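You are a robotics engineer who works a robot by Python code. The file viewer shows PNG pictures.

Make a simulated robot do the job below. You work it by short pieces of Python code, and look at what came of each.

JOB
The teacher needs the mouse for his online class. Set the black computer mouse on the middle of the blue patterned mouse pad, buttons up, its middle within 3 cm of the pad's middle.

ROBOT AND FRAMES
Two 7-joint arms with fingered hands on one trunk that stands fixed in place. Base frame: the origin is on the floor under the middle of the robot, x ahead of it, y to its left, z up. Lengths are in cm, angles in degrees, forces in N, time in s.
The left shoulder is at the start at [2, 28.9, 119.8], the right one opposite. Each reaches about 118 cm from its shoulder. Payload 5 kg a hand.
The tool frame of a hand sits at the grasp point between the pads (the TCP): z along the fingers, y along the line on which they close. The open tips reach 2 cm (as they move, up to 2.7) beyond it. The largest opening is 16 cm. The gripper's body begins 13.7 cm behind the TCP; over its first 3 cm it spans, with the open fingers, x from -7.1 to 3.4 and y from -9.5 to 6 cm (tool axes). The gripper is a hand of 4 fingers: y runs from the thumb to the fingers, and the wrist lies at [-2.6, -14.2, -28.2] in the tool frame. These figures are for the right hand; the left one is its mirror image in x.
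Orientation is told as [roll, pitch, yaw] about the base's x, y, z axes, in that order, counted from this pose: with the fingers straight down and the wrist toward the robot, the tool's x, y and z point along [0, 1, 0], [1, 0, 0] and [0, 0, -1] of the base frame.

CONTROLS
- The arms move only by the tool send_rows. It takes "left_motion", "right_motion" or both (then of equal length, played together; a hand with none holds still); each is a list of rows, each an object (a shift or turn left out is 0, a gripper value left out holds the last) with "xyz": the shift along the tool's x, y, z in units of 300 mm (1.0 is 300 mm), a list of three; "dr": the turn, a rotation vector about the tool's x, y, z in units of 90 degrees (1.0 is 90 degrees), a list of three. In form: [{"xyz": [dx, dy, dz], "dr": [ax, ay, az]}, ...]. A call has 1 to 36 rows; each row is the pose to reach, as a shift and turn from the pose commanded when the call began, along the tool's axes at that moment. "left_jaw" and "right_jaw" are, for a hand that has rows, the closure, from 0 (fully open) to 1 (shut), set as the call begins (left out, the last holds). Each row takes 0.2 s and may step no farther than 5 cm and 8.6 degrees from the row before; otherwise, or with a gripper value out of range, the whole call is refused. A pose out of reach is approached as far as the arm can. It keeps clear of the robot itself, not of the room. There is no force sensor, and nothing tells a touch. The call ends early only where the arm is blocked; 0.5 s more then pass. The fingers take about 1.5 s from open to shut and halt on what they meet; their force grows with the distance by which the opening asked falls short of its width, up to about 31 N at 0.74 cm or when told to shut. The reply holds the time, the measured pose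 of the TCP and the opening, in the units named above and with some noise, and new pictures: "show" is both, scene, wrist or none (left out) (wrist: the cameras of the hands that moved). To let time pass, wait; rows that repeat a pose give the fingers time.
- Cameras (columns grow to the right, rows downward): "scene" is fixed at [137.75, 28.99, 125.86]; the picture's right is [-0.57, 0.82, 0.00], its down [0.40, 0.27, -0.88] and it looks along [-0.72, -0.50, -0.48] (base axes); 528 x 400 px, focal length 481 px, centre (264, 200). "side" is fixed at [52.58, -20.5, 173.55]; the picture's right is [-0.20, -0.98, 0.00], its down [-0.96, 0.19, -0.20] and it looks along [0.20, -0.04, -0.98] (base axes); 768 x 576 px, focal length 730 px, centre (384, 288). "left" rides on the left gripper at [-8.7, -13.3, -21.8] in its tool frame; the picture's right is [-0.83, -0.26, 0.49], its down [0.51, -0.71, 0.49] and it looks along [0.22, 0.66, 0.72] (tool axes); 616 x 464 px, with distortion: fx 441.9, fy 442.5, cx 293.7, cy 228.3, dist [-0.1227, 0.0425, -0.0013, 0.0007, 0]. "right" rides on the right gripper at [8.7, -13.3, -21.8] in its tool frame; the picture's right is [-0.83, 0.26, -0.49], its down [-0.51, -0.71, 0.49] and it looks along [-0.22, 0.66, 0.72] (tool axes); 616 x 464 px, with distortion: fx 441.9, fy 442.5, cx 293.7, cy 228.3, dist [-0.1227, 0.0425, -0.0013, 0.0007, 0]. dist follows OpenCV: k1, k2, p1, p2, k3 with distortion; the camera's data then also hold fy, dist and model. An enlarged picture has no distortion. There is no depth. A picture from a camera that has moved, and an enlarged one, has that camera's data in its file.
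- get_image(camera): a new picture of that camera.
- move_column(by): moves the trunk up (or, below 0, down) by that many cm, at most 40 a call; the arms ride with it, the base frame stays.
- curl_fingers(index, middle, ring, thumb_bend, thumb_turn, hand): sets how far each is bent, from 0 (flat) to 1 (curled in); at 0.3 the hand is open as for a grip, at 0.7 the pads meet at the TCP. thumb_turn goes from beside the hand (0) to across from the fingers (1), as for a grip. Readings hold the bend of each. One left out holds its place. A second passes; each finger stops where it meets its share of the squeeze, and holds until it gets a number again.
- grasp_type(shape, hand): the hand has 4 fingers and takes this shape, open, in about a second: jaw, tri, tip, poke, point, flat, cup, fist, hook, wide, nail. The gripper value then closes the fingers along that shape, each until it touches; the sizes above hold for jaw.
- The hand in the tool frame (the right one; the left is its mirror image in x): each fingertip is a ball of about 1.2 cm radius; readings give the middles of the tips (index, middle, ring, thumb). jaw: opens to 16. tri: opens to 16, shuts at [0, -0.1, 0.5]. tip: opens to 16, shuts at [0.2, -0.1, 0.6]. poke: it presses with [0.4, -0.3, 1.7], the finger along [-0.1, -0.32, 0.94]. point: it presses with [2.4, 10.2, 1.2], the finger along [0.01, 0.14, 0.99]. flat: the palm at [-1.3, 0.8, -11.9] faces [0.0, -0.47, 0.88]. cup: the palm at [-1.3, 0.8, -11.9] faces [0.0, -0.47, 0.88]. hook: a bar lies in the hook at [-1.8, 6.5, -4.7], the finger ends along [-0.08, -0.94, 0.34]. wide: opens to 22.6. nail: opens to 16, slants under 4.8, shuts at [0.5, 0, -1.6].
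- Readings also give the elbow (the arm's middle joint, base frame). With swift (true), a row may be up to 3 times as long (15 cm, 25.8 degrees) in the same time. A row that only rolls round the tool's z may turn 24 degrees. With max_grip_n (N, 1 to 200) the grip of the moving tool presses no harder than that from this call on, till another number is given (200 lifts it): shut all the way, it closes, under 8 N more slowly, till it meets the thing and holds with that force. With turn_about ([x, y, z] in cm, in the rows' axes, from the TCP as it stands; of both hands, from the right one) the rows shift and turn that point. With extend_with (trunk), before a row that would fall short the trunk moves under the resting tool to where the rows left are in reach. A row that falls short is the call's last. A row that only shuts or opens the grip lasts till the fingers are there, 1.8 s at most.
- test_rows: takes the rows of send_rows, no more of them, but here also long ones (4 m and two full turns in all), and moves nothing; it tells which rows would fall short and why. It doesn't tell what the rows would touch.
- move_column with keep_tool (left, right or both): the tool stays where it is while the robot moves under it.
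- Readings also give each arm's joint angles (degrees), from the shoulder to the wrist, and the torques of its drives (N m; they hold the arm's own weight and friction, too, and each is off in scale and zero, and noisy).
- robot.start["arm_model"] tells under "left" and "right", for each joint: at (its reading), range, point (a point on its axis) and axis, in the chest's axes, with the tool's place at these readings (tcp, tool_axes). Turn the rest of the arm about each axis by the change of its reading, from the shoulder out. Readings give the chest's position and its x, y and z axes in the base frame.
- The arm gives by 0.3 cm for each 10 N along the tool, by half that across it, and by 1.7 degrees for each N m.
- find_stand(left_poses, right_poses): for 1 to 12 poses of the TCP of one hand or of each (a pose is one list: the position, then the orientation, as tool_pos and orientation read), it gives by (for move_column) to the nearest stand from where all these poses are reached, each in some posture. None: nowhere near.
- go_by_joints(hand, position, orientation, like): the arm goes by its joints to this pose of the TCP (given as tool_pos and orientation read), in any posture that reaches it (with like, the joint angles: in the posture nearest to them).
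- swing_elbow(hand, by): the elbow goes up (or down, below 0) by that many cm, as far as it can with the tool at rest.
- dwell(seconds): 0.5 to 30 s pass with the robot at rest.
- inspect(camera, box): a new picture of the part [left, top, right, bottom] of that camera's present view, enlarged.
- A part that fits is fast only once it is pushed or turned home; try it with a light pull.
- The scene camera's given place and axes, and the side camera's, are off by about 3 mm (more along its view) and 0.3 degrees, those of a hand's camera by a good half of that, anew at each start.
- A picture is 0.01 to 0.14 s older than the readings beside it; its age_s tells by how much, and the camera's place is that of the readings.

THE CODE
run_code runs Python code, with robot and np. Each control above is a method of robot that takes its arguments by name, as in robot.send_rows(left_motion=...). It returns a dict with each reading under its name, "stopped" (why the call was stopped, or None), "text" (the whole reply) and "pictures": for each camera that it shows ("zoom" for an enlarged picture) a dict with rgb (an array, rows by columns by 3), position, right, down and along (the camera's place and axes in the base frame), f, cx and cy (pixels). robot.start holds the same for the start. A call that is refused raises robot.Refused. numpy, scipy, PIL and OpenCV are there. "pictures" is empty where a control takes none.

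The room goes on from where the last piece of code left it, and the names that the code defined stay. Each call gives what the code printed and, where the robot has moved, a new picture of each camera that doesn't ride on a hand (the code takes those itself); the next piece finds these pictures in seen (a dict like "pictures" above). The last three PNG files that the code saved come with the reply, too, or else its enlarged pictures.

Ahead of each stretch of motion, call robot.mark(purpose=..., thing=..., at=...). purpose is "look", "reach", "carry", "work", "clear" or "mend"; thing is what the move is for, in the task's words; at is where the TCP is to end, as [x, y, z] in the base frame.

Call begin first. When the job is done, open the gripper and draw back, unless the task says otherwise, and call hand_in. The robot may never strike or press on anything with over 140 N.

Request:
begin()

```text
The code runs in /workdir/runs/start0.
t: 0.0
left_tool_pos: [65.58, 4.57, 103.79]
left_orientation: [0.0, 0.0, 0.1]
left_finger_gap: 15.97
left_shape: jaw
left_bend: [0.3, 0.3, 0.3, 0.3, 0.97]
left_fingertips: [[-1.13, 9.08, 0.54], [1.91, 9.2, 0.66], [4.81, 9.26, -0.03], [-0.02, -9.3, 0.32]]
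left_joint angles: [148.6, 7.2, 36.5, 111.1, 97.3, 36.5, -90.3]
left_joint torques: [38.59, 6.69, 9.72, -17.9, -2.21, -0.32, 0.15]
left_elbow: [27.69, 32.67, 156.5]
right_tool_pos: [64.53, -53.75, 97.92]
right_orientation: [0.2, 0.1, 0.0]
right_finger_gap: 15.97
right_shape: jaw
right_bend: [0.3, 0.3, 0.3, 0.3, 0.97]
right_fingertips: [[1.12, 9.18, 0.44], [-1.86, 9.24, 0.62], [-4.79, 9.34, 0.01], [-0.05, -9.26, 0.34]]
right_joint angles: [159.4, 31.8, -14.6, 109.7, -25.6, -7.9, -9.2]
right_joint torques: [35.45, -24.72, 10.07, -11.37, 0.11, 3.12, 0.24]
right_elbow: [18.34, -53.54, 153.74]
trunk travel left (down, up): [-20.0, 49.0]
chest position: [0.9, -0.36, 119.84]
chest axes: [[1.0, -0.0002, -0.0067], [0.0002, 1.0, 0.0028], [0.0067, -0.0028, 1.0]]
at 0 s; pictures: scene, side
```

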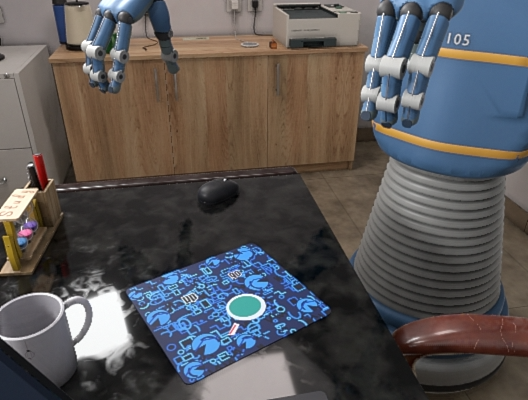

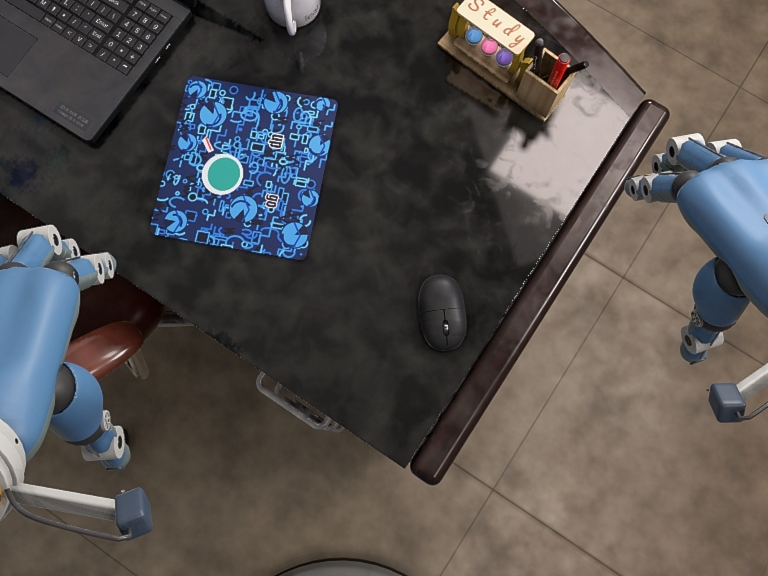

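```python
from PIL import Image
import numpy as np
print(robot.start.keys())
for k,v in robot.start['pictures'].items():
    print(k,{a:b for a,b in v.items() if a!='rgb'})
Z={}
for n,c,b in [('m_side','side',[390,260,500,370]),('m_scene','scene',[183,163,253,223]),('p_side','side',[135,60,355,280])]:
    r=robot.inspect(camera=c,box=b)
    z=r['pictures']['zoom'];Z[n]=z
    print(n,z['rgb'].shape,{a:b for a,b in z.items() if a!='rgb'})
    Image.fromarray(z['rgb']).save(n+'.png')
print(robot.start['arm_model'])
```

```text
dict_keys(['stopped', 'text', 't', 'left_tool_pos', 'left_orientation', 'left_finger_gap', 'left_shape', 'left_bend', 'left_fingertips', 'left_joint angles', 'left_joint torques', 'left_elbow', 'right_tool_pos', 'right_orientation', 'right_finger_gap', 'right_shape', 'right_bend', 'right_fingertips', 'right_joint angles', 'right_joint torques', 'right_elbow', 'trunk travel left (down, up)', 'chest position', 'chest axes', 'pictures', 'arm_model'])
scene {'position': array([137.75,  28.99, 125.86]), 'right': array([-0.5666,  0.824 ,  0.    ]), 'down': array([ 0.3986,  0.2741, -0.8752]), 'along': array([-0.7212, -0.4959, -0.4838]), 'f': 481.1, 'cx': 264.0, 'cy': 200.0, 'age_s': 0.028}
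right {'position': array([ 51.32, -45.03, 119.73]), 'right': array([ 0.2594, -0.8355,  0.4845]), 'down': array([-0.7093, -0.5053, -0.4915]), 'along': array([ 0.6555, -0.2161, -0.7237]), 'f': 441.9, 'cx': 293.7, 'cy': 228.3, 'fy': 442.5, 'dist': array([-0.1227,  0.0425, -0.0013,  0.0007,  0.    ]), 'model': 'radial', 'age_s': 0.029}
left {'position': array([ 52.26,  -4.18, 125.56]), 'right': array([-0.259 , -0.8346, -0.4863]), 'down': array([-0.709 ,  0.5062, -0.491 ]), 'along': array([ 0.6559,  0.2176, -0.7229]), 'f': 441.9, 'cx': 293.7, 'cy': 228.3, 'fy': 442.5, 'dist': array([-0.1227,  0.0425, -0.0013,  0.0007,  0.    ]), 'model': 'radial', 'age_s': 0.045}
side {'position': array([ 52.58, -20.5 , 173.55]), 'right': array([-0.198 , -0.9802,  0.    ]), 'down': array([-0.9594,  0.1938, -0.2048]), 'along': array([ 0.2008, -0.0405, -0.9788]), 'f': 730.5, 'cx': 384.0, 'cy': 288.0, 'age_s': 0.039}
m_side (576, 768, 3) {'position': array([ 52.58, -20.5 , 173.55]), 'right': array([-0.198 , -0.9802,  0.    ]), 'down': array([-0.9594,  0.1938, -0.2048]), 'along': array([ 0.2008, -0.0405, -0.9788]), 'f': 3825.4, 'cx': 64.6, 'cy': 146.6, 'age_s': 0.039}
m_scene (400, 528, 3) {'position': array([137.75,  28.99, 125.86]), 'right': array([-0.5666,  0.824 ,  0.    ]), 'down': array([ 0.3986,  0.2741, -0.8752]), 'along': array([-0.7212, -0.4959, -0.4838]), 'f': 3207.2, 'cx': 570.7, 'cy': 246.7, 'age_s': 0.028}
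p_side (576, 768, 3) {'position': array([ 52.58, -20.5 , 173.55]), 'right': array([-0.198 , -0.9802,  0.    ]), 'down': array([-0.9594,  0.1938, -0.2048]), 'along': array([ 0.2008, -0.0405, -0.9788]), 'f': 1912.7, 'cx': 747.9, 'cy': 596.9, 'age_s': 0.039}
{'left': {'at': [148.57, 7.19, 36.51, 111.1, 97.29, 36.47, -90.31], 'range': [[-66.0, 170.0], [-23.0, 147.0], [-147.0, 147.0], [2.0, 144.0], [-164.0, 164.0], [-115.0, 115.0], [-172.0, 172.0]], 'point': [[1.2, 21.16, 0.04], [1.2, 29.24, 0.02], [8.06, 30.95, 11.42], [26.6, 32.89, 36.81], [35.69, 24.67, 30.77], [49.55, 7.9, 13.04], [52.92, 7.88, 8.69]], 'axis': [[0.0, -1.0, 0.0028], [-0.8567, 0.0014, 0.5158], [-0.5117, -0.1274, -0.8496], [0.4579, 0.7964, -0.3952], [-0.494, 0.5975, 0.6316], [0.7913, 0.0079, 0.6114], [-0.6115, 0.0038, 0.7913]], 'slides': [False, False, False, False, False, False, False], 'tcp': [64.14, 5.13, -14.96], 'tool_axes': [[0.0003, 1.0, -0.0045], [0.9999, -0.0003, 0.0121], [0.0121, -0.0045, -0.9999]]}, 'right': {'at': [159.4, 31.85, -14.59, 109.72, -25.58, -7.85, -9.23], 'range': [[-66.0, 170.0], [-23.0, 147.0], [-147.0, 147.0], [2.0, 144.0], [-164.0, 164.0], [-115.0, 115.0], [-172.0, 172.0]], 'point': [[1.2, -20.49, 0.16], [1.2, -28.58, 0.18], [5.13, -35.62, 10.89], [17.31, -52.82, 34.3], [28.69, -55.12, 27.11], [48.69, -55.83, 7.43], [52.06, -55.85, 3.08]], 'axis': [[0.0, -1.0, 0.0028], [0.9384, -0.001, -0.3456], [0.2936, -0.5255, 0.7986], [0.4128, 0.8231, 0.3899], [0.7126, -0.0253, -0.7011], [-0.1274, -0.9874, -0.0939], [0.6117, -0.0037, -0.7911]], 'slides': [False, False, False, False, False, False, False], 'tcp': [63.29, -53.32, -20.6], 'tool_axes': [[0.0005, 1.0, -0.0043], [0.9999, -0.0005, 0.0124], [0.0124, -0.0043, -0.9999]]}}
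at 0 s; pictures: m_side.png, m_scene.png, p_side.png
```

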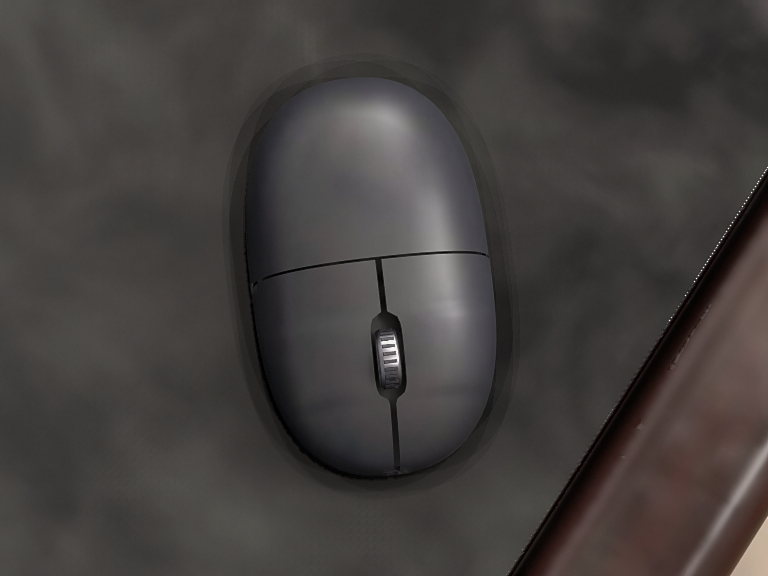

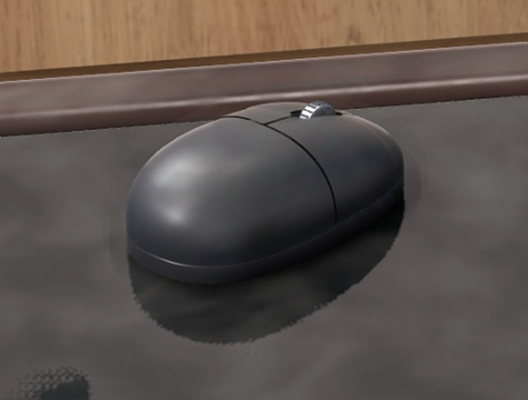

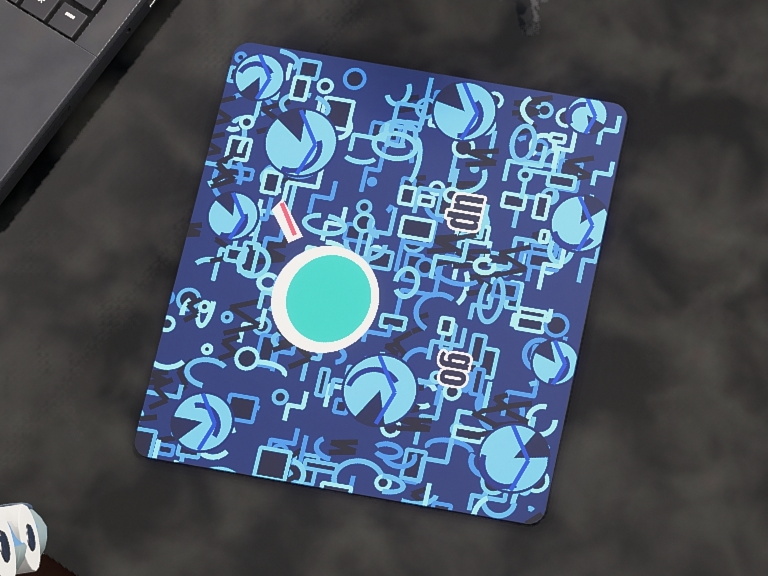

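```python
r=robot.inspect(camera='scene',box=[115,230,345,395]);z=r['pictures']['zoom'];Z['p_scene']=z
Image.fromarray(z['rgb']).resize((1056,800),Image.LANCZOS).save('p_scene.png')
print({a:b for a,b in z.items() if a!='rgb'})
Image.fromarray(robot.start['pictures']['right']['rgb']).save('r.png')
Image.fromarray(robot.start['pictures']['left']['rgb']).save('l.png')
```

```text
{'position': array([137.75,  28.99, 125.86]), 'right': array([-0.5666,  0.824 ,  0.    ]), 'down': array([ 0.3986,  0.2741, -0.8752]), 'along': array([-0.7212, -0.4959, -0.4838]), 'f': 1104.4, 'cx': 342.1, 'cy': -58.3, 'age_s': 0.028}
at 0 s; pictures: p_scene.png, r.png, l.png
```

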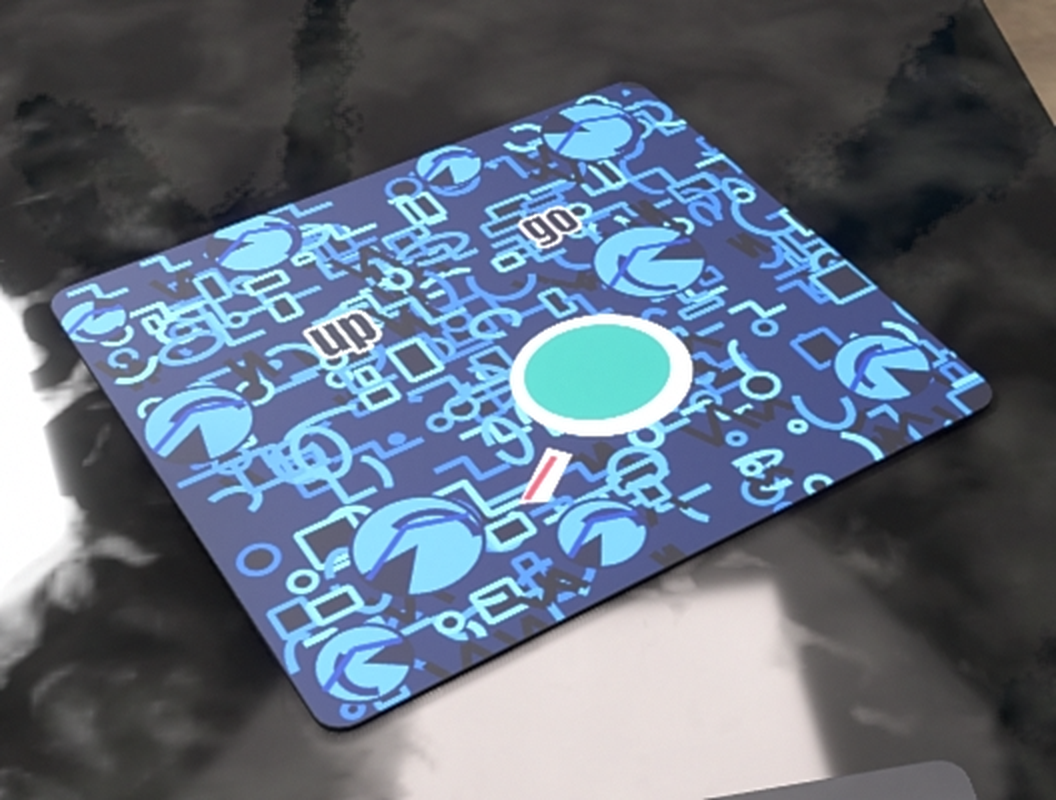

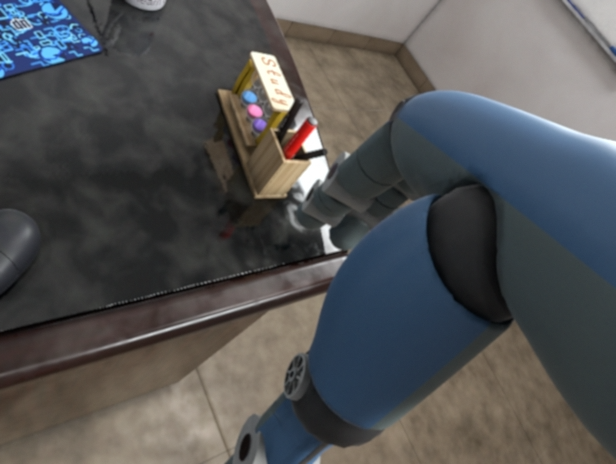

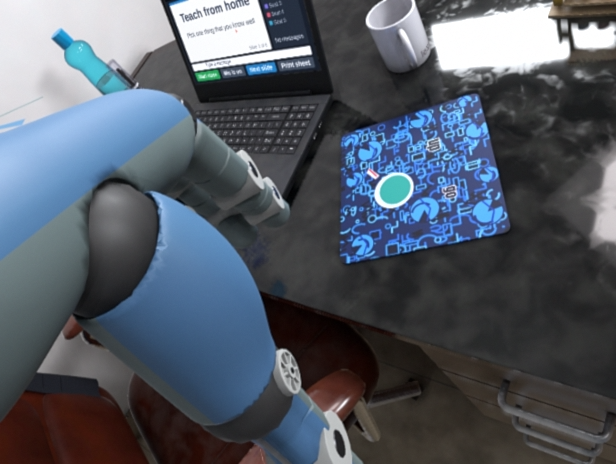

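```python
def ray(c,u,v):
    d=c['along']+c['right']*(u-c['cx'])/c['f']+c['down']*(v-c['cy'])/c.get('fy',c['f'])
    return np.array(c['position'],float),d/np.linalg.norm(d)
def tri(*rs):
    A=np.zeros((3,3));b=np.zeros(3)
    for p,d in rs:
        M=np.eye(3)-np.outer(d,d);A+=M;b+=M@p
    x=np.linalg.solve(A,b)
    return x.round(2),[round(float(np.linalg.norm(np.cross(x-p,d))),2) for p,d in rs]
def onz(c,u,v,z):
    p,d=ray(c,u,v);return p+d*(z-p[2])/d[2]
def proj(c,P):
    q=np.array(P)-c['position'];zz=q@c['along']
    return np.array([c['cx']+c['f']*(q@c['right'])/zz,c['cy']+c.get('fy',c['f'])*(q@c['down'])/zz])
for n,a,b in [('teal',(328.5,298.5),(597,370)),('go',(454,370),(550,227)),('up',(465,213),(342,333)),('ring',(354,78),(259,558)),('c1',(236,39),(328,741)),('c2',(631,103),(42,290)),('c3',(545,527),(631,77)),('c4',(132,456),(1002,400))]:
    print(n,tri(ray(Z['p_side'],*a),ray(Z['p_scene'],b[0]/2,b[1]/2)))
for n,a,b in [('T',(379,258),(266,124)),('wheel',(389,360),(318,104)),('seamL',(254,288),(337,219))]:
    print(n,tri(ray(Z['m_side'],*a),ray(Z['m_scene'],*b)))
```

```text
teal (array([92.98, -5.53, 76.19]), [0.18, 0.18])
go (array([ 87.71, -11.5 ,  76.15]), [0.14, 0.14])
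up (array([ 96.39, -13.64,  76.25]), [0.08, 0.08])
ring (array([105.39,  -8.91,  76.19]), [0.16, 0.16])
c1 (array([109.08,  -2.81,  76.01]), [0.19, 0.19])
c2 (array([100.79, -23.62,  76.46]), [0.12, 0.12])
c3 (array([ 78.23, -14.72,  76.21]), [0.16, 0.16])
c4 (array([86.44,  6.11, 75.95]), [0.21, 0.21])
T (array([ 67.45, -31.41,  79.46]), [0.15, 0.15])
wheel (array([ 64.97, -31.18,  79.21]), [0.08, 0.08])
seamL (array([ 67.72, -28.4 ,  77.02]), [0.14, 0.14])
at 0 s; pictures: none, as the robot has not moved
```

```python
pad=np.mean([onz(Z['p_side'],*a,76.2) for a in [(236,39),(631,103),(545,527),(132,456)]],0);print(pad)
ol=[(362,77),(320,83),(280,110),(255,160),(246,220),(247,280),(257,350),(275,415),(310,458),(355,478),(398,476),(445,455),(480,410),(496,340),(493,270),(483,200),(460,135),(420,92)]
P=np.array([onz(Z['m_side'],*a,76.8) for a in ol]);print(P.round(2))
import cv2
print(cv2.minAreaRect(P[:,:2].astype(np.float32)))
print(cv2.fitEllipse(P[:,:2].astype(np.float32)))
print([onz(Z['m_side'],*a,z).round(2) for a,z in [((379,258),79.46),((398,470),77.4)]])
print('rail',[onz(Z['m_side'],*a,75.9).round(2) for a in [(510,574),(767,168)]])
S=robot.start['pictures']
print('desk corner',onz(S['side'],407,467,75.9),onz(S['side'],0,197,75.9))
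print('rail ends',onz(S['side'],428,480,76.5),onz(S['side'],655,103,76.5))
print('mug',onz(S['side'],295,15,80),'holder',onz(S['side'],545,122,76),onz(S['side'],440,45,76),'laptop',onz(S['side'],95,143,77),onz(S['side'],195,12,77))
im=Z['m_scene']['rgb'].copy()
im=cv2.resize(im,None,fx=2,fy=2,interpolation=cv2.INTER_CUBIC)
for p in P:
    for z,col in [(75.9,(255,0,0)),(76.8,(0,255,0))]:
        u=proj(Z['m_scene'],[p[0],p[1],z])*2
        cv2.circle(im,(int(u[0]),int(u[1])),2,col,-1)
Image.fromarray(im).save('a.png')
r=robot.inspect(camera='scene',box=[180,150,320,230]);Z['rail']=r['pictures']['zoom'];Image.fromarray(Z['rail']['rgb']).save('b.png')
r=robot.inspect(camera='right',box=[0,170,200,370]);Z['mr']=r['pictures']['zoom'];Image.fromarray(Z['mr']['rgb']).save('c.png')
```

```text
[93.72071743 -8.92717543 76.2       ]
[[ 72.71 -32.43  76.8 ]
 [ 72.77 -31.33  76.8 ]
 [ 72.27 -30.16  76.8 ]
 [ 71.11 -29.25  76.8 ]
 [ 69.61 -28.7   76.8 ]
 [ 68.07 -28.4   76.8 ]
 [ 66.25 -28.27  76.8 ]
 [ 64.52 -28.37  76.8 ]
 [ 63.27 -29.01  76.8 ]
 [ 62.55 -30.03  76.8 ]
 [ 62.38 -31.11  76.8 ]
 [ 62.67 -32.39  76.8 ]
 [ 63.61 -33.52  76.8 ]
 [ 65.29 -34.31  76.8 ]
 [ 67.08 -34.64  76.8 ]
 [ 68.92 -34.79  76.8 ]
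 [ 70.7  -34.58  76.8 ]
 [ 72.02 -33.82  76.8 ]]
((67.56491088867188, -31.517786026000977), (6.303424835205078, 10.402305603027344), 85.30133056640625)
((67.57106018066406, -31.511905670166016), (6.546733379364014, 10.820953369140625), 81.66415405273438)
[array([ 67.54, -31.53,  79.46]), array([ 62.47, -31.07,  77.4 ])]
rail [array([ 59.46, -33.46,  75.9 ]), array([ 68.43, -42.36,  75.9 ])]
desk corner [ 48.73436983 -22.76558986  75.9       ] [96.05307013 25.65894903 75.9       ]
rail ends [ 46.63190742 -25.06787352  76.5       ] [ 91.35202003 -67.95144883  76.5       ]
mug [113.07604421 -19.82649558  80.        ] holder [ 91.8378042  -51.95133729  76.        ] [106.64964636 -39.79304284  76.        ] laptop [100.90581672  11.28215547  77.        ] [118.39947241  -5.51744592  77.        ]
at 0 s; pictures: a.png, b.png, c.png
```

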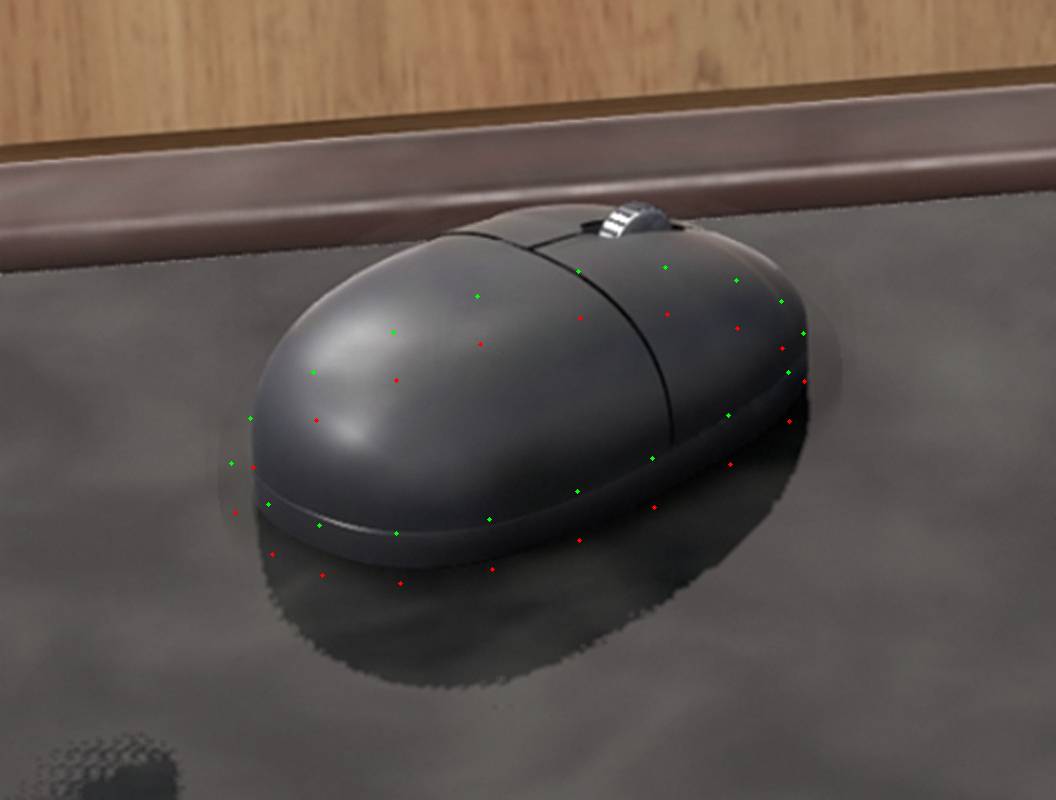

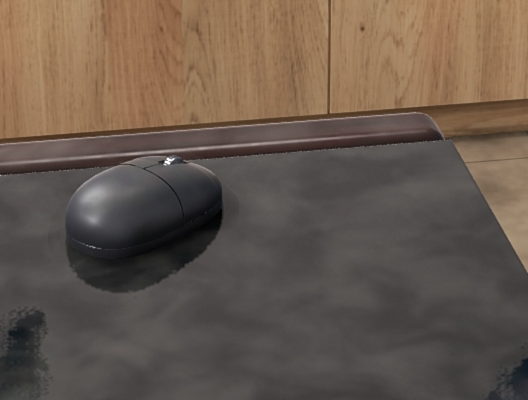

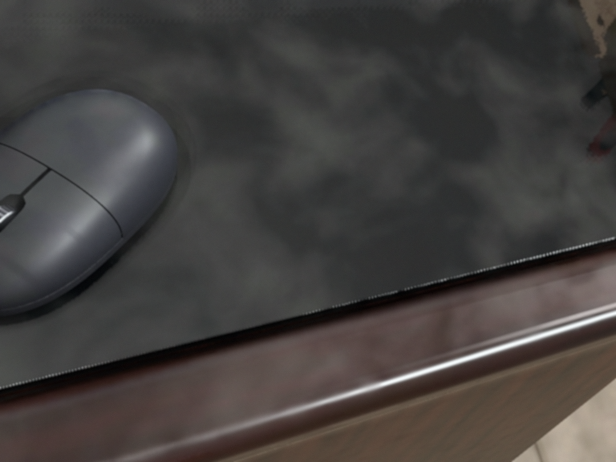

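```python
from scipy.spatial.transform import Rotation as Rot, Slerp
ax=np.array([np.cos(np.radians(-5.5)),np.sin(np.radians(-5.5)),0]);lat=np.array([-ax[1],ax[0],0])
T=np.array([67.45,-31.41,79.46])
for u,v in [(672,443),(671,415),(665,385),(655,358),(640,333),(600,286),(565,262),(532,248)]:
    p,d=ray(Z['m_scene'],u/2,v/2);x=p+d*((T-p)@ax)/(d@ax);print(round((x-T)@lat,2),round(x[2],2))
print('T by 3 cams',tri(ray(Z['m_side'],379,258),ray(Z['m_scene'],266,124),ray(Z['mr'],50,168)))
print('T side+right',tri(ray(Z['m_side'],379,258),ray(Z['mr'],50,168)),'scene+right',tri(ray(Z['m_scene'],266,124),ray(Z['mr'],50,168)))
R0=np.array([[0,1,0],[1,0,0],[0,0,-1.]]).T
def RM(o): return Rot.from_euler('xyz',o,degrees=True).as_matrix()@R0
def row(p0,o0,p,o):
    A=RM(o0);return {'xyz':(A.T@(np.array(p)-p0)/30).tolist(),'dr':(Rot.from_matrix(A.T@RM(o)).as_rotvec(degrees=True)/90).tolist()}
cp=np.array(robot.start['right_tool_pos']);co=np.array([0.1,0.05,0.])
for yw in [85,55,45,35,25]:
    rows=[row(cp,co,[68,-31.5,88],[0,0,84.5]),row(cp,co,[68,-31.5,78.7],[0,0,84.5]),row(cp,co,[68,-31.5,85],[0,0,84.5]),row(cp,co,[93.7,-8.9,84],[0,0,yw]),row(cp,co,[93.7,-8.9,79],[0,0,yw]),row(cp,co,[93.7,-8.9,88],[0,0,yw])]
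    print(yw,robot.test_rows(right_motion=rows)['text'])
```

```text
3.18 76.97
3.19 77.48
3.08 77.99
2.88 78.41
2.57 78.75
1.71 79.31
0.94 79.49
0.21 79.5
T by 3 cams (array([ 67.48, -31.35,  79.52]), [0.18, 0.13, 0.07])
T side+right (array([ 67.4 , -31.44,  79.93]), [0.07, 0.07]) scene+right (array([ 67.49, -31.24,  79.49]), [0.03, 0.03])
85 right hand would fall short: row 4, 5, 6 (row 4: the arm is stretched; short by 9.2 cm and 0.0 degrees; no clear posture reaches the last pose from here; it does with the tool turned by [-3.0, -30.0, 0.0] degrees about the base axes; with extend_with the robot looks for a place from which the rows are in reach)
right fingertips at the last pose, as now bent (base frame): [[93.4, 0.2, 87.6], [96.4, 0.1, 87.5], [99.3, -0.1, 88.2], [92.9, -18.2, 87.9]]
55 right hand would fall short: row 5 (row 5: the arm is stretched; short by 3.1 cm and 0.0 degrees; another posture of the arm reaches the last pose; with extend_with the robot looks for a place from which the rows are in reach)
right fingertips at the last pose, as now bent (base frame): [[98.0, -0.9, 87.7], [100.5, -2.5, 87.6], [103.0, -4.1, 88.2], [88.4, -16.6, 87.9]]
45 every row is in reach
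right fingertips at the last pose, as now bent (base frame): [[99.4, -1.7, 87.7], [101.5, -3.8, 87.6], [103.7, -5.8, 88.2], [87.1, -15.5, 87.9]]
35 every row is in reach
right fingertips at the last pose, as now bent (base frame): [[100.5, -2.8, 87.7], [102.3, -5.2, 87.6], [104.1, -7.5, 88.2], [86.1, -14.3, 87.9]]
25 every row is in reach
right fingertips at the last pose, as now bent (base frame): [[101.5, -4.1, 87.7], [102.8, -6.8, 87.6], [104.1, -9.4, 88.2], [85.3, -12.9, 87.9]]
at 0 s; pictures: scene, side
```

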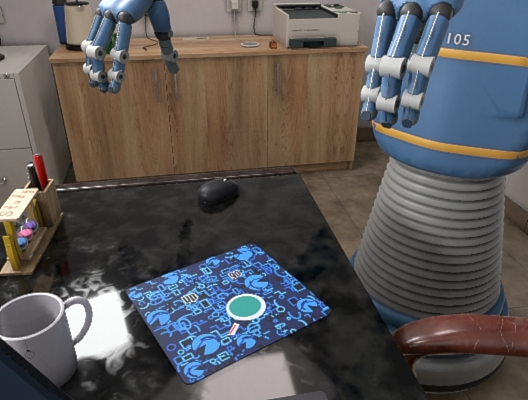

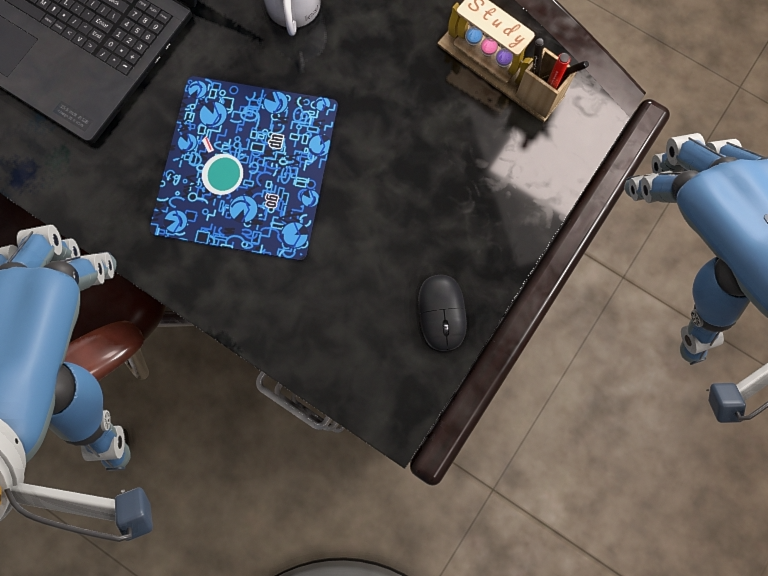

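```python
def path(pts,oris,n,ease=True):
    # Bezier through control points, yaw blended along; eased timing
    from math import comb
    pts=np.array(pts,float);oris=np.array(oris,float);out=[]
    for i in range(1,n+1):
        t=i/n
        s=(0.5*t+0.5*(3*t*t-2*t**3)) if ease else t
        B=lambda A:sum(comb(len(A)-1,k)*s**k*(1-s)**(len(A)-1-k)*A[k] for k in range(len(A)))
        out.append((B(pts),B(oris)))
    return out
def mk(ps):
    rows=[row(cp,co,p,o) for p,o in ps]
    pp=[cp]+[p for p,o in ps];oo=[co]+[o for p,o in ps]
    print('max step',np.linalg.norm(np.diff(pp,axis=0),axis=1).max().round(2),np.linalg.norm(np.diff(oo,axis=0),axis=1).max().round(2))
    return rows
def go(ps,**kw):
    global cp,co
    r=robot.send_rows(right_motion=mk(ps),**kw)
    cp,co=np.array(ps[-1][0],float),np.array(ps[-1][1],float)
    print('stopped',r['stopped'])
    for k in ['t','right_tool_pos','right_orientation','right_finger_gap','right_bend','right_fingertips','right_joint angles','right_joint torques','right_elbow','chest position']: print(k,r[k])
    return r
G=np.array([67.7,-31.45,85.5]);O=[0,0,84.5]
robot.mark(purpose='reach',thing='black computer mouse',at=[67.7,-31.45,78.9])
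r=robot.grasp_type(shape='tri',hand='right');print(r['right_fingertips'],r['right_tool_pos'])
ps=path([cp,[66,-42,96.5],[67.7,-31.45,93],G],[co,O],13)
r=go(ps,right_jaw=0.33,show='wrist')
W=r['pictures']['right'];Image.fromarray(W['rgb']).save('w.png')
```

```text
[[1.47, 9.18, 0.49], [-1.55, 9.16, 0.66], [-4.46, -1.11, -8.39], [-0.05, -9.26, 0.34]] [64.54, -53.77, 97.9]
max step 2.88 8.12
stopped None
t 5.0
right_tool_pos [67.61, -31.4, 85.66]
right_orientation [0.1, 0.0, 84.5]
right_finger_gap 10.64
right_bend [0.43, 0.43, 0.95, 0.43, 0.99]
right_fingertips [[1.47, 6.46, 0.65], [-1.57, 6.62, 0.65], [-4.5, -1.04, -8.67], [0.04, -6.65, 0.52]]
right_joint angles [114.0, 46.6, 44.2, 84.4, -28.4, -51.0, -80.5]
right_joint torques [47.43, -7.6, 19.51, -2.52, 2.81, 0.08, 0.17]
right_elbow [32.82, -59.87, 130.61]
chest position [0.96, -0.29, 119.69]
at 5 s; pictures: scene, side, w.png
```

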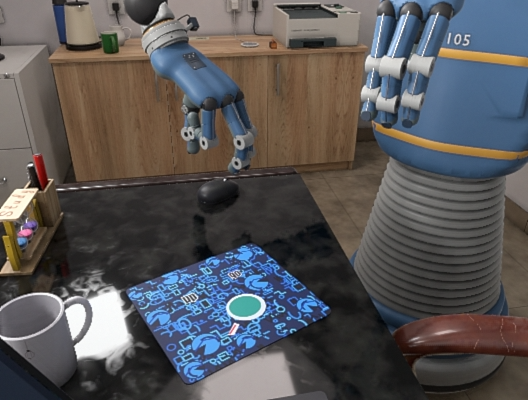

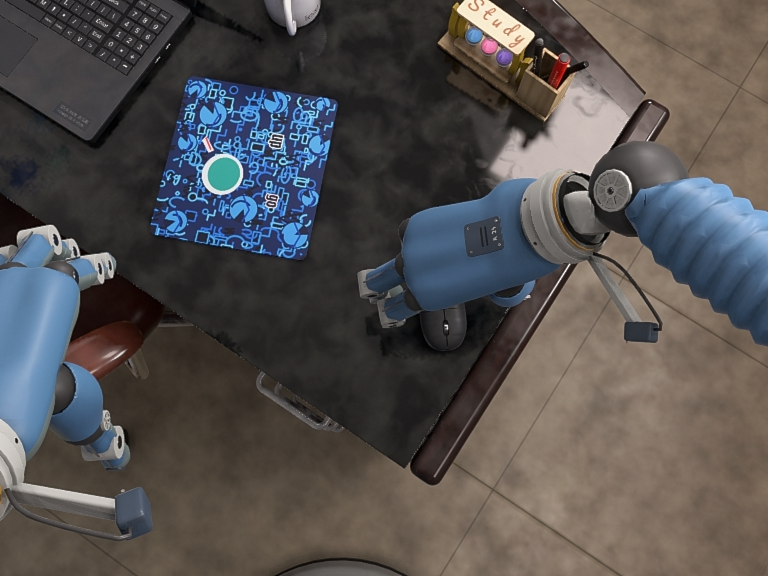

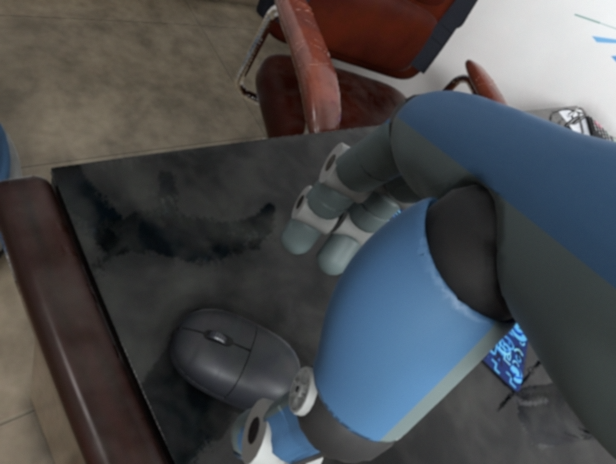

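```python
r=robot.inspect(camera='right',box=[150,280,330,420]);Z['w2']=z=r['pictures']['zoom']
im=z['rgb'].copy()
for p in P:
    u=proj(z,[p[0],p[1],77.0]);cv2.circle(im,(int(u[0]),int(u[1])),2,(0,255,0),-1)
u=proj(z,[67.48,-31.35,79.52]);print(u);cv2.circle(im,(int(u[0]),int(u[1])),2,(255,0,0),-1)
Image.fromarray(im).save('a.png')
r=robot.inspect(camera='right',box=[10,130,130,220]);Z['w3']=r['pictures']['zoom'];Image.fromarray(Z['w3']['rgb']).save('b.png')
r=robot.inspect(camera='side',box=[350,420,470,510]);Z['s3']=r['pictures']['zoom'];Image.fromarray(Z['s3']['rgb']).save('c.png')
```

```text
[343.04356001 226.14685636]
at 5 s; pictures: a.png, b.png, c.png
```

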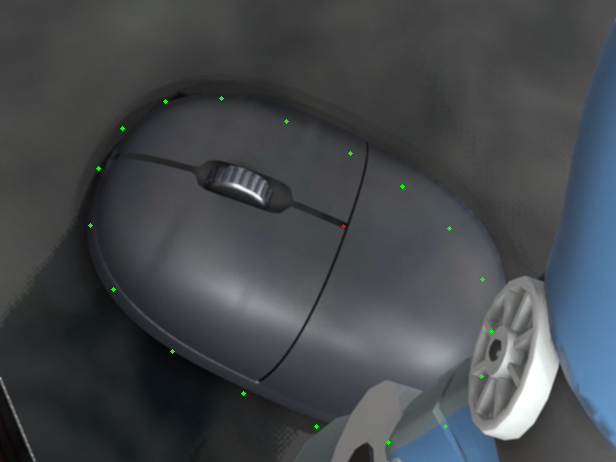

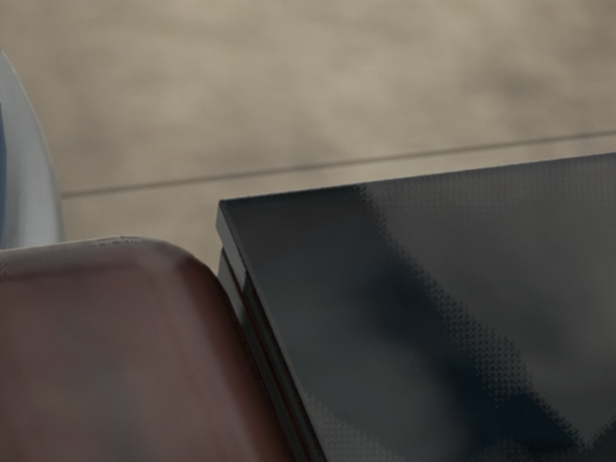

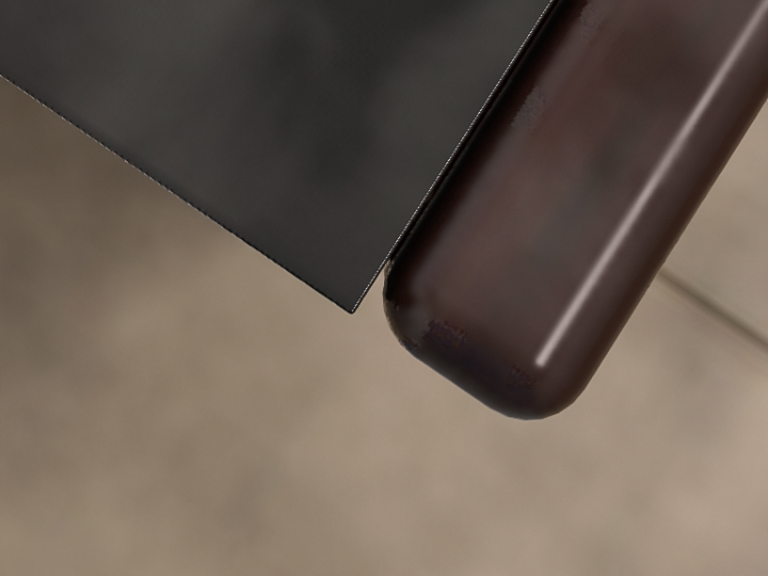

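```python
print('corner',tri(ray(Z['w3'],220,200),ray(Z['s3'],353,314),ray(Z['rail'],452,139)), tri(ray(Z['w3'],220,200),ray(Z['rail'],452,139)),tri(ray(Z['w3'],220,200),ray(Z['s3'],353,314)))
print('T',tri(ray(Z['m_side'],379,258),ray(Z['m_scene'],266,124),ray(Z['mr'],50,168),ray(Z['w2'],347,225)))
print('seamR',tri(ray(Z['mr'],123,238),ray(Z['w2'],259,381)))
# rail top: bound from silhouettes
for zz in [75.5,76,76.5,77]:
    print(zz,'scene far edge',onz(Z['rail'],400,113,zz).round(1),'side outer edge',onz(Z['s3'],660,277,zz).round(1))
```

```text
corner (array([ 48.59, -22.28,  76.24]), [0.17, 0.2, 0.21]) (array([ 48.65, -22.14,  76.23]), [0.14, 0.14]) (array([ 48.68, -22.42,  76.38]), [0.14, 0.14])
T (array([ 67.5 , -31.33,  79.54]), [0.19, 0.13, 0.06, 0.06])
seamR (array([ 67.46, -34.18,  76.59]), [0.03, 0.03])
75.5 scene far edge [ 45.7 -27.7  75.5] side outer edge [ 48.  -28.8  75.5]
76 scene far edge [ 46.6 -27.1  76. ] side outer edge [ 48.  -28.7  76. ]
76.5 scene far edge [ 47.5 -26.6  76.5] side outer edge [ 48.  -28.7  76.5]
77 scene far edge [ 48.4 -26.   77. ] side outer edge [ 48.1 -28.6  77. ]
at 5 s; pictures: none, as the robot has not moved
```

```python
G2=np.array([67.75,-31.42,78.15])
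robot.mark(purpose='reach',thing='black computer mouse',at=G2.tolist())
r=go(path([cp,G2],[co,co],6))
r=go([(cp,co)],right_jaw=1.0,max_grip_n=12,show='wrist')
Image.fromarray(r['pictures']['right']['rgb']).save('w.png')
r=robot.inspect(camera='scene',box=[173,143,273,223]);Image.fromarray(r['pictures']['zoom']['rgb']).save('a.png')
```

```text
max step 1.5 0.0
stopped None
t 6.8
right_tool_pos [67.68, -31.55, 78.41]
right_orientation [0.2, 0.0, 84.5]
right_finger_gap 10.64
right_bend [0.43, 0.43, 0.95, 0.43, 0.99]
right_fingertips [[1.47, 6.46, 0.65], [-1.57, 6.62, 0.65], [-4.5, -1.04, -8.67], [0.04, -6.65, 0.52]]
right_joint angles [106.7, 45.4, 44.6, 81.9, -27.4, -47.0, -85.2]
right_joint torques [48.37, -5.82, 18.74, -2.01, 2.59, -0.09, 0.32]
right_elbow [34.61, -58.9, 126.87]
chest position [0.98, -0.29, 119.69]
max step 0.0 0.0
stopped None
t 9.6
right_tool_pos [67.8, -31.44, 78.35]
right_orientation [0.1, -0.1, 84.5]
right_finger_gap 5.0
right_bend [0.58, 0.58, 0.99, 0.57, 1.0]
right_fingertips [[1.54, 3.49, 0.74], [-1.51, 3.62, 0.63], [-4.46, -1.1, -9.57], [0.05, -4.34, 0.47]]
right_joint angles [106.8, 45.5, 44.7, 82.0, -27.4, -47.0, -85.2]
right_joint torques [46.62, -5.31, 19.01, -1.18, 2.51, -0.25, 0.15]
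right_elbow [34.61, -58.9, 126.87]
chest position [0.97, -0.29, 119.69]
at 10 s; pictures: scene, side, w.png, a.png
```

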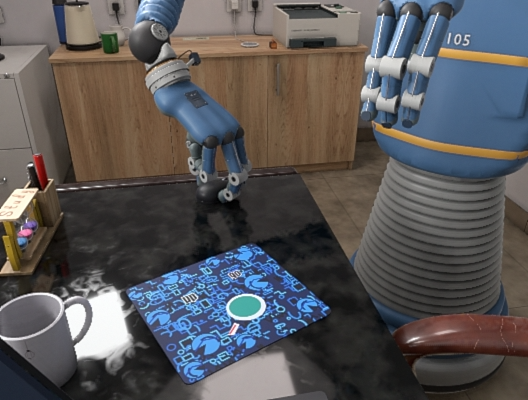

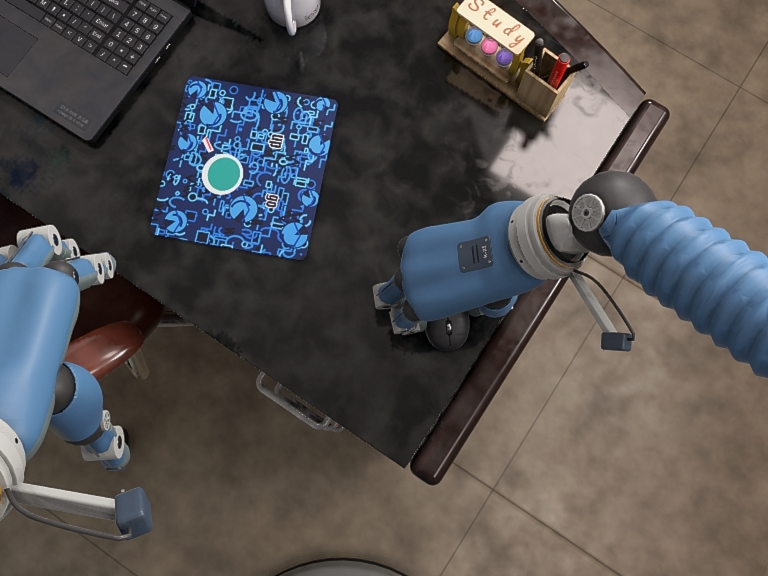

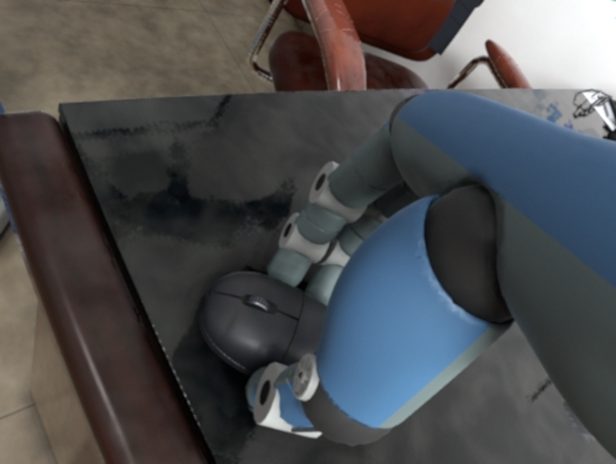

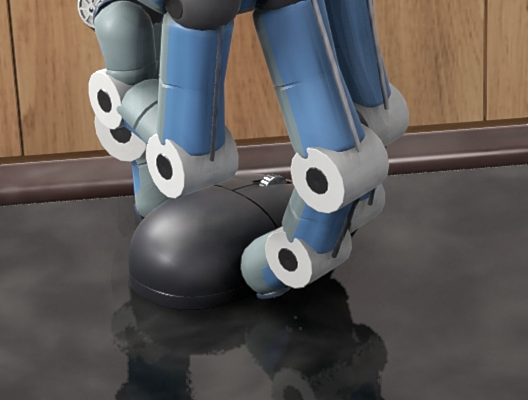

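```python
r=robot.inspect(camera='right',box=[180,220,400,420]);Z['w4']=z=r['pictures']['zoom'];Image.fromarray(z['rgb']).save('a.png')
r=robot.inspect(camera='scene',box=[185,168,255,221]);Z['sc4']=z=r['pictures']['zoom'];Image.fromarray(z['rgb']).resize((1056,800),Image.LANCZOS).save('b.png')
r=robot.inspect(camera='side',box=[390,280,510,370]);Z['s4']=z=r['pictures']['zoom'];Image.fromarray(z['rgb']).save('c.png')
```

```text
at 10 s; pictures: a.png, b.png, c.png
```

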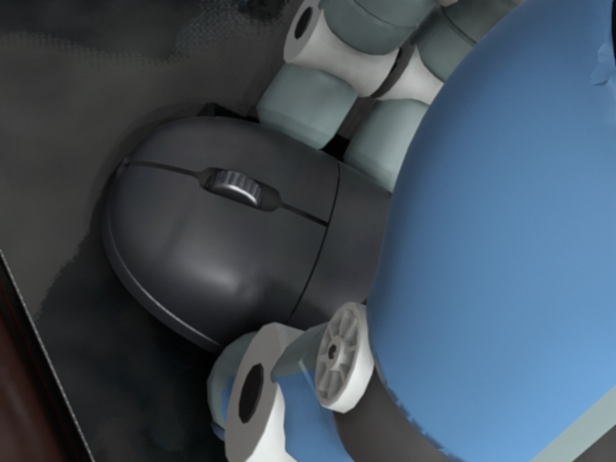

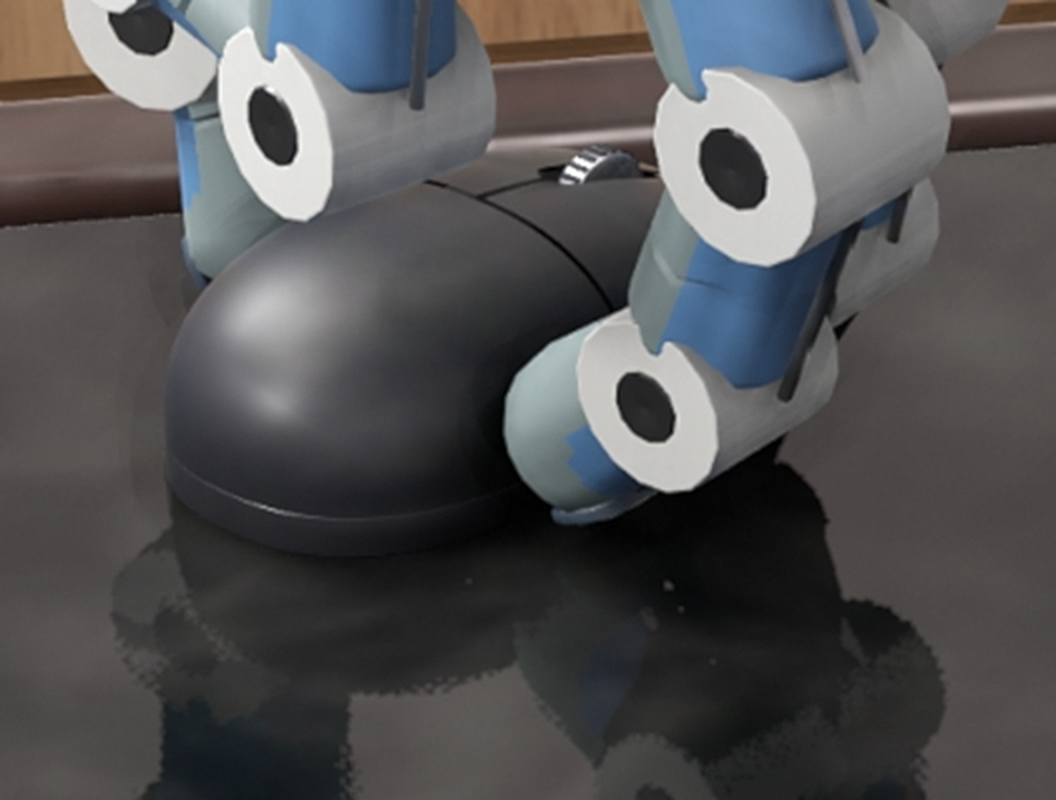

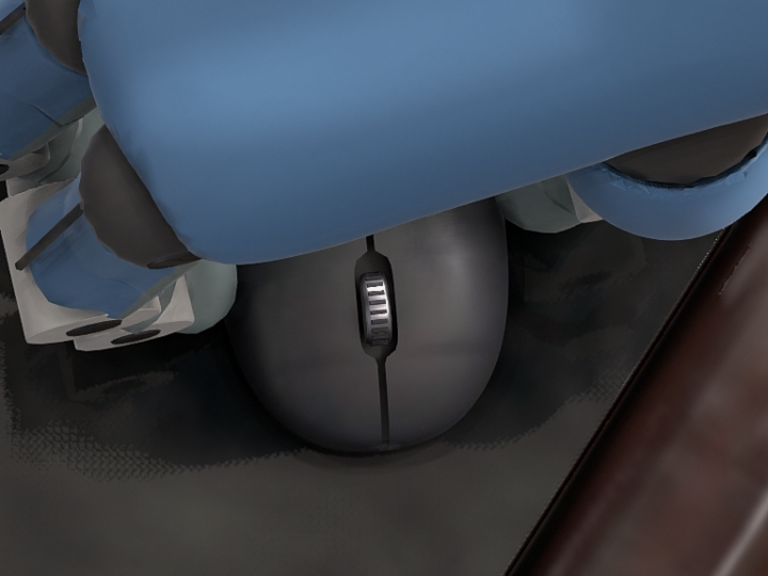

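```python
Tn=tri(ray(Z['w4'],329,225),ray(Z['sc4'],481/2,199/2));print('T now',Tn)
pm=np.array([67.75,-31.47,78.35])
off=RM([0,0,84.5]).T@(Tn[0]-pm);print('T in tool',off)
O2=np.array([0,0,40.])
padc=np.array([93.68,-8.8])
tgt=padc-(RM(O2)@off)[:2];print(tgt)
robot.mark(purpose='carry',thing='black computer mouse',at=[tgt[0],tgt[1],78.45])
r=go(path([cp,cp+[0,0,3.0]],[co,co],3),show='wrist')
Image.fromarray(r['pictures']['right']['rgb']).save('w0.png')
if r['stopped'] is None and abs(r['right_finger_gap']-5.0)<0.35:
    H=np.array([tgt[0],tgt[1],81.3])
    ps=path([cp,cp+[1,1,6],[tgt[0]-2,tgt[1]-2,87.5],H],[co,O2],14)
    t=robot.test_rows(right_motion=mk(ps+[(np.array([tgt[0],tgt[1],78.3]),O2)]))['text'];print(t)
    if 'every row is in reach' in t:
        r=go(ps,show='wrist')
        Image.fromarray(r['pictures']['right']['rgb']).save('w.png')
        r=robot.inspect(camera='scene',box=[170,240,290,330]);Z['sc5']=z=r['pictures']['zoom'];Image.fromarray(z['rgb']).resize((1056,800),Image.LANCZOS).save('b.png')
```

```text
T now (array([ 67.42, -31.68,  79.44]), [0.03, 0.03])
T in tool [ 0.30835314 -0.2406623  -1.09      ]
[94.06256359 -8.88151746]
max step 1.22 0.0
stopped None
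t 10.9
right_tool_pos [67.79, -31.59, 81.43]
right_orientation [0.2, 0.0, 84.5]
right_finger_gap 3.07
right_bend [0.62, 0.63, 0.96, 0.62, 1.0]
right_fingertips [[1.52, 2.75, 0.75], [-1.52, 2.62, 0.58], [-4.47, -1.06, -8.86], [0.08, -2.98, 0.41]]
right_joint angles [108.7, 46.4, 45.7, 82.8, -29.1, -48.8, -82.7]
right_joint torques [47.26, -6.94, 20.09, -1.81, 2.77, -0.12, 0.21]
right_elbow [33.73, -59.36, 128.41]
chest position [0.93, -0.37, 120.17]
at 11 s; pictures: scene, side, w0.png
```

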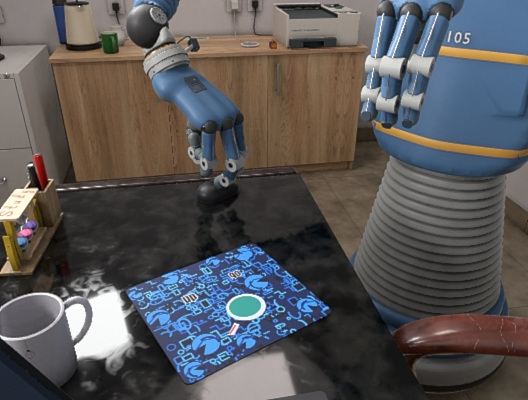

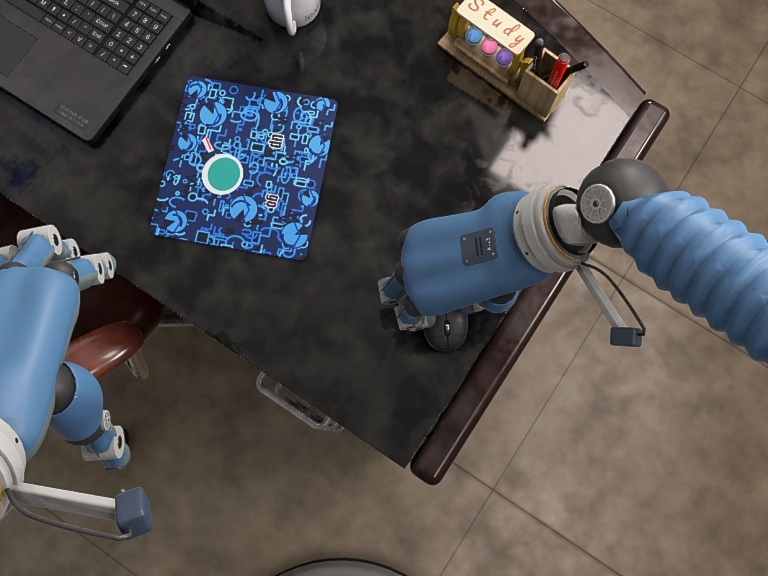

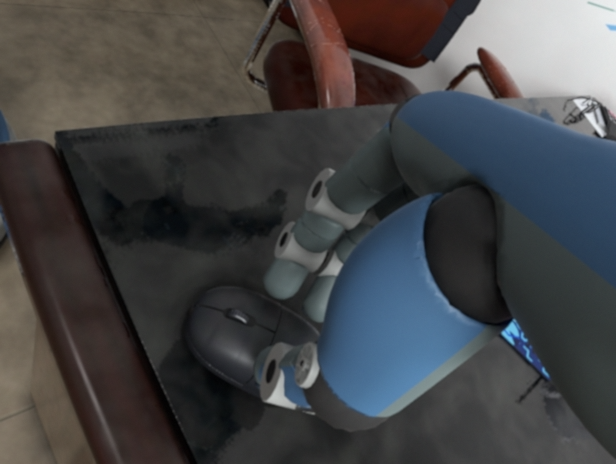

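```python
r=robot.inspect(camera='right',box=[160,230,380,430]);Z['w5']=z=r['pictures']['zoom'];Image.fromarray(z['rgb']).save('a.png')
r=robot.inspect(camera='scene',box=[175,160,265,228]);Z['sc5']=z=r['pictures']['zoom'];Image.fromarray(z['rgb']).resize((1056,800),Image.LANCZOS).save('b.png')
print(r['text'])
im=Z['sc4']['rgb'].astype(float);im=(255*(im/255)**0.55).astype(np.uint8);im=cv2.resize(im,None,fx=2,fy=2,interpolation=cv2.INTER_CUBIC)
A=RM([0.1,-0.1,84.5]);p0=np.array([67.8,-31.44,78.35])
for tp in [[1.54,3.49,0.74],[-1.51,3.62,0.63],[0.05,-4.34,0.47]]:
    q=p0+A@np.array(tp);print(q)
    for qq,col in [(q,(255,0,0)),(np.array([q[0],q[1],2*76.0-q[2]]),(0,255,0))]:
        u=proj(Z['sc4'],qq)*2;rad=1.2*2*Z['sc4']['f']/((qq-Z['sc4']['position'])@Z['sc4']['along'])
        cv2.circle(im,(int(u[0]),int(u[1])),int(rad),col,1)
Image.fromarray(im).save('c.png')
```

```text
5.87 times; it has an f, cx and cy of its own
[ 66.6004311  -27.81706561  77.61878125]
[ 69.6490184  -27.98019366  77.72368457]
[ 67.33352241 -35.75432564  77.87251397]
at 12 s; pictures: a.png, b.png, c.png
```

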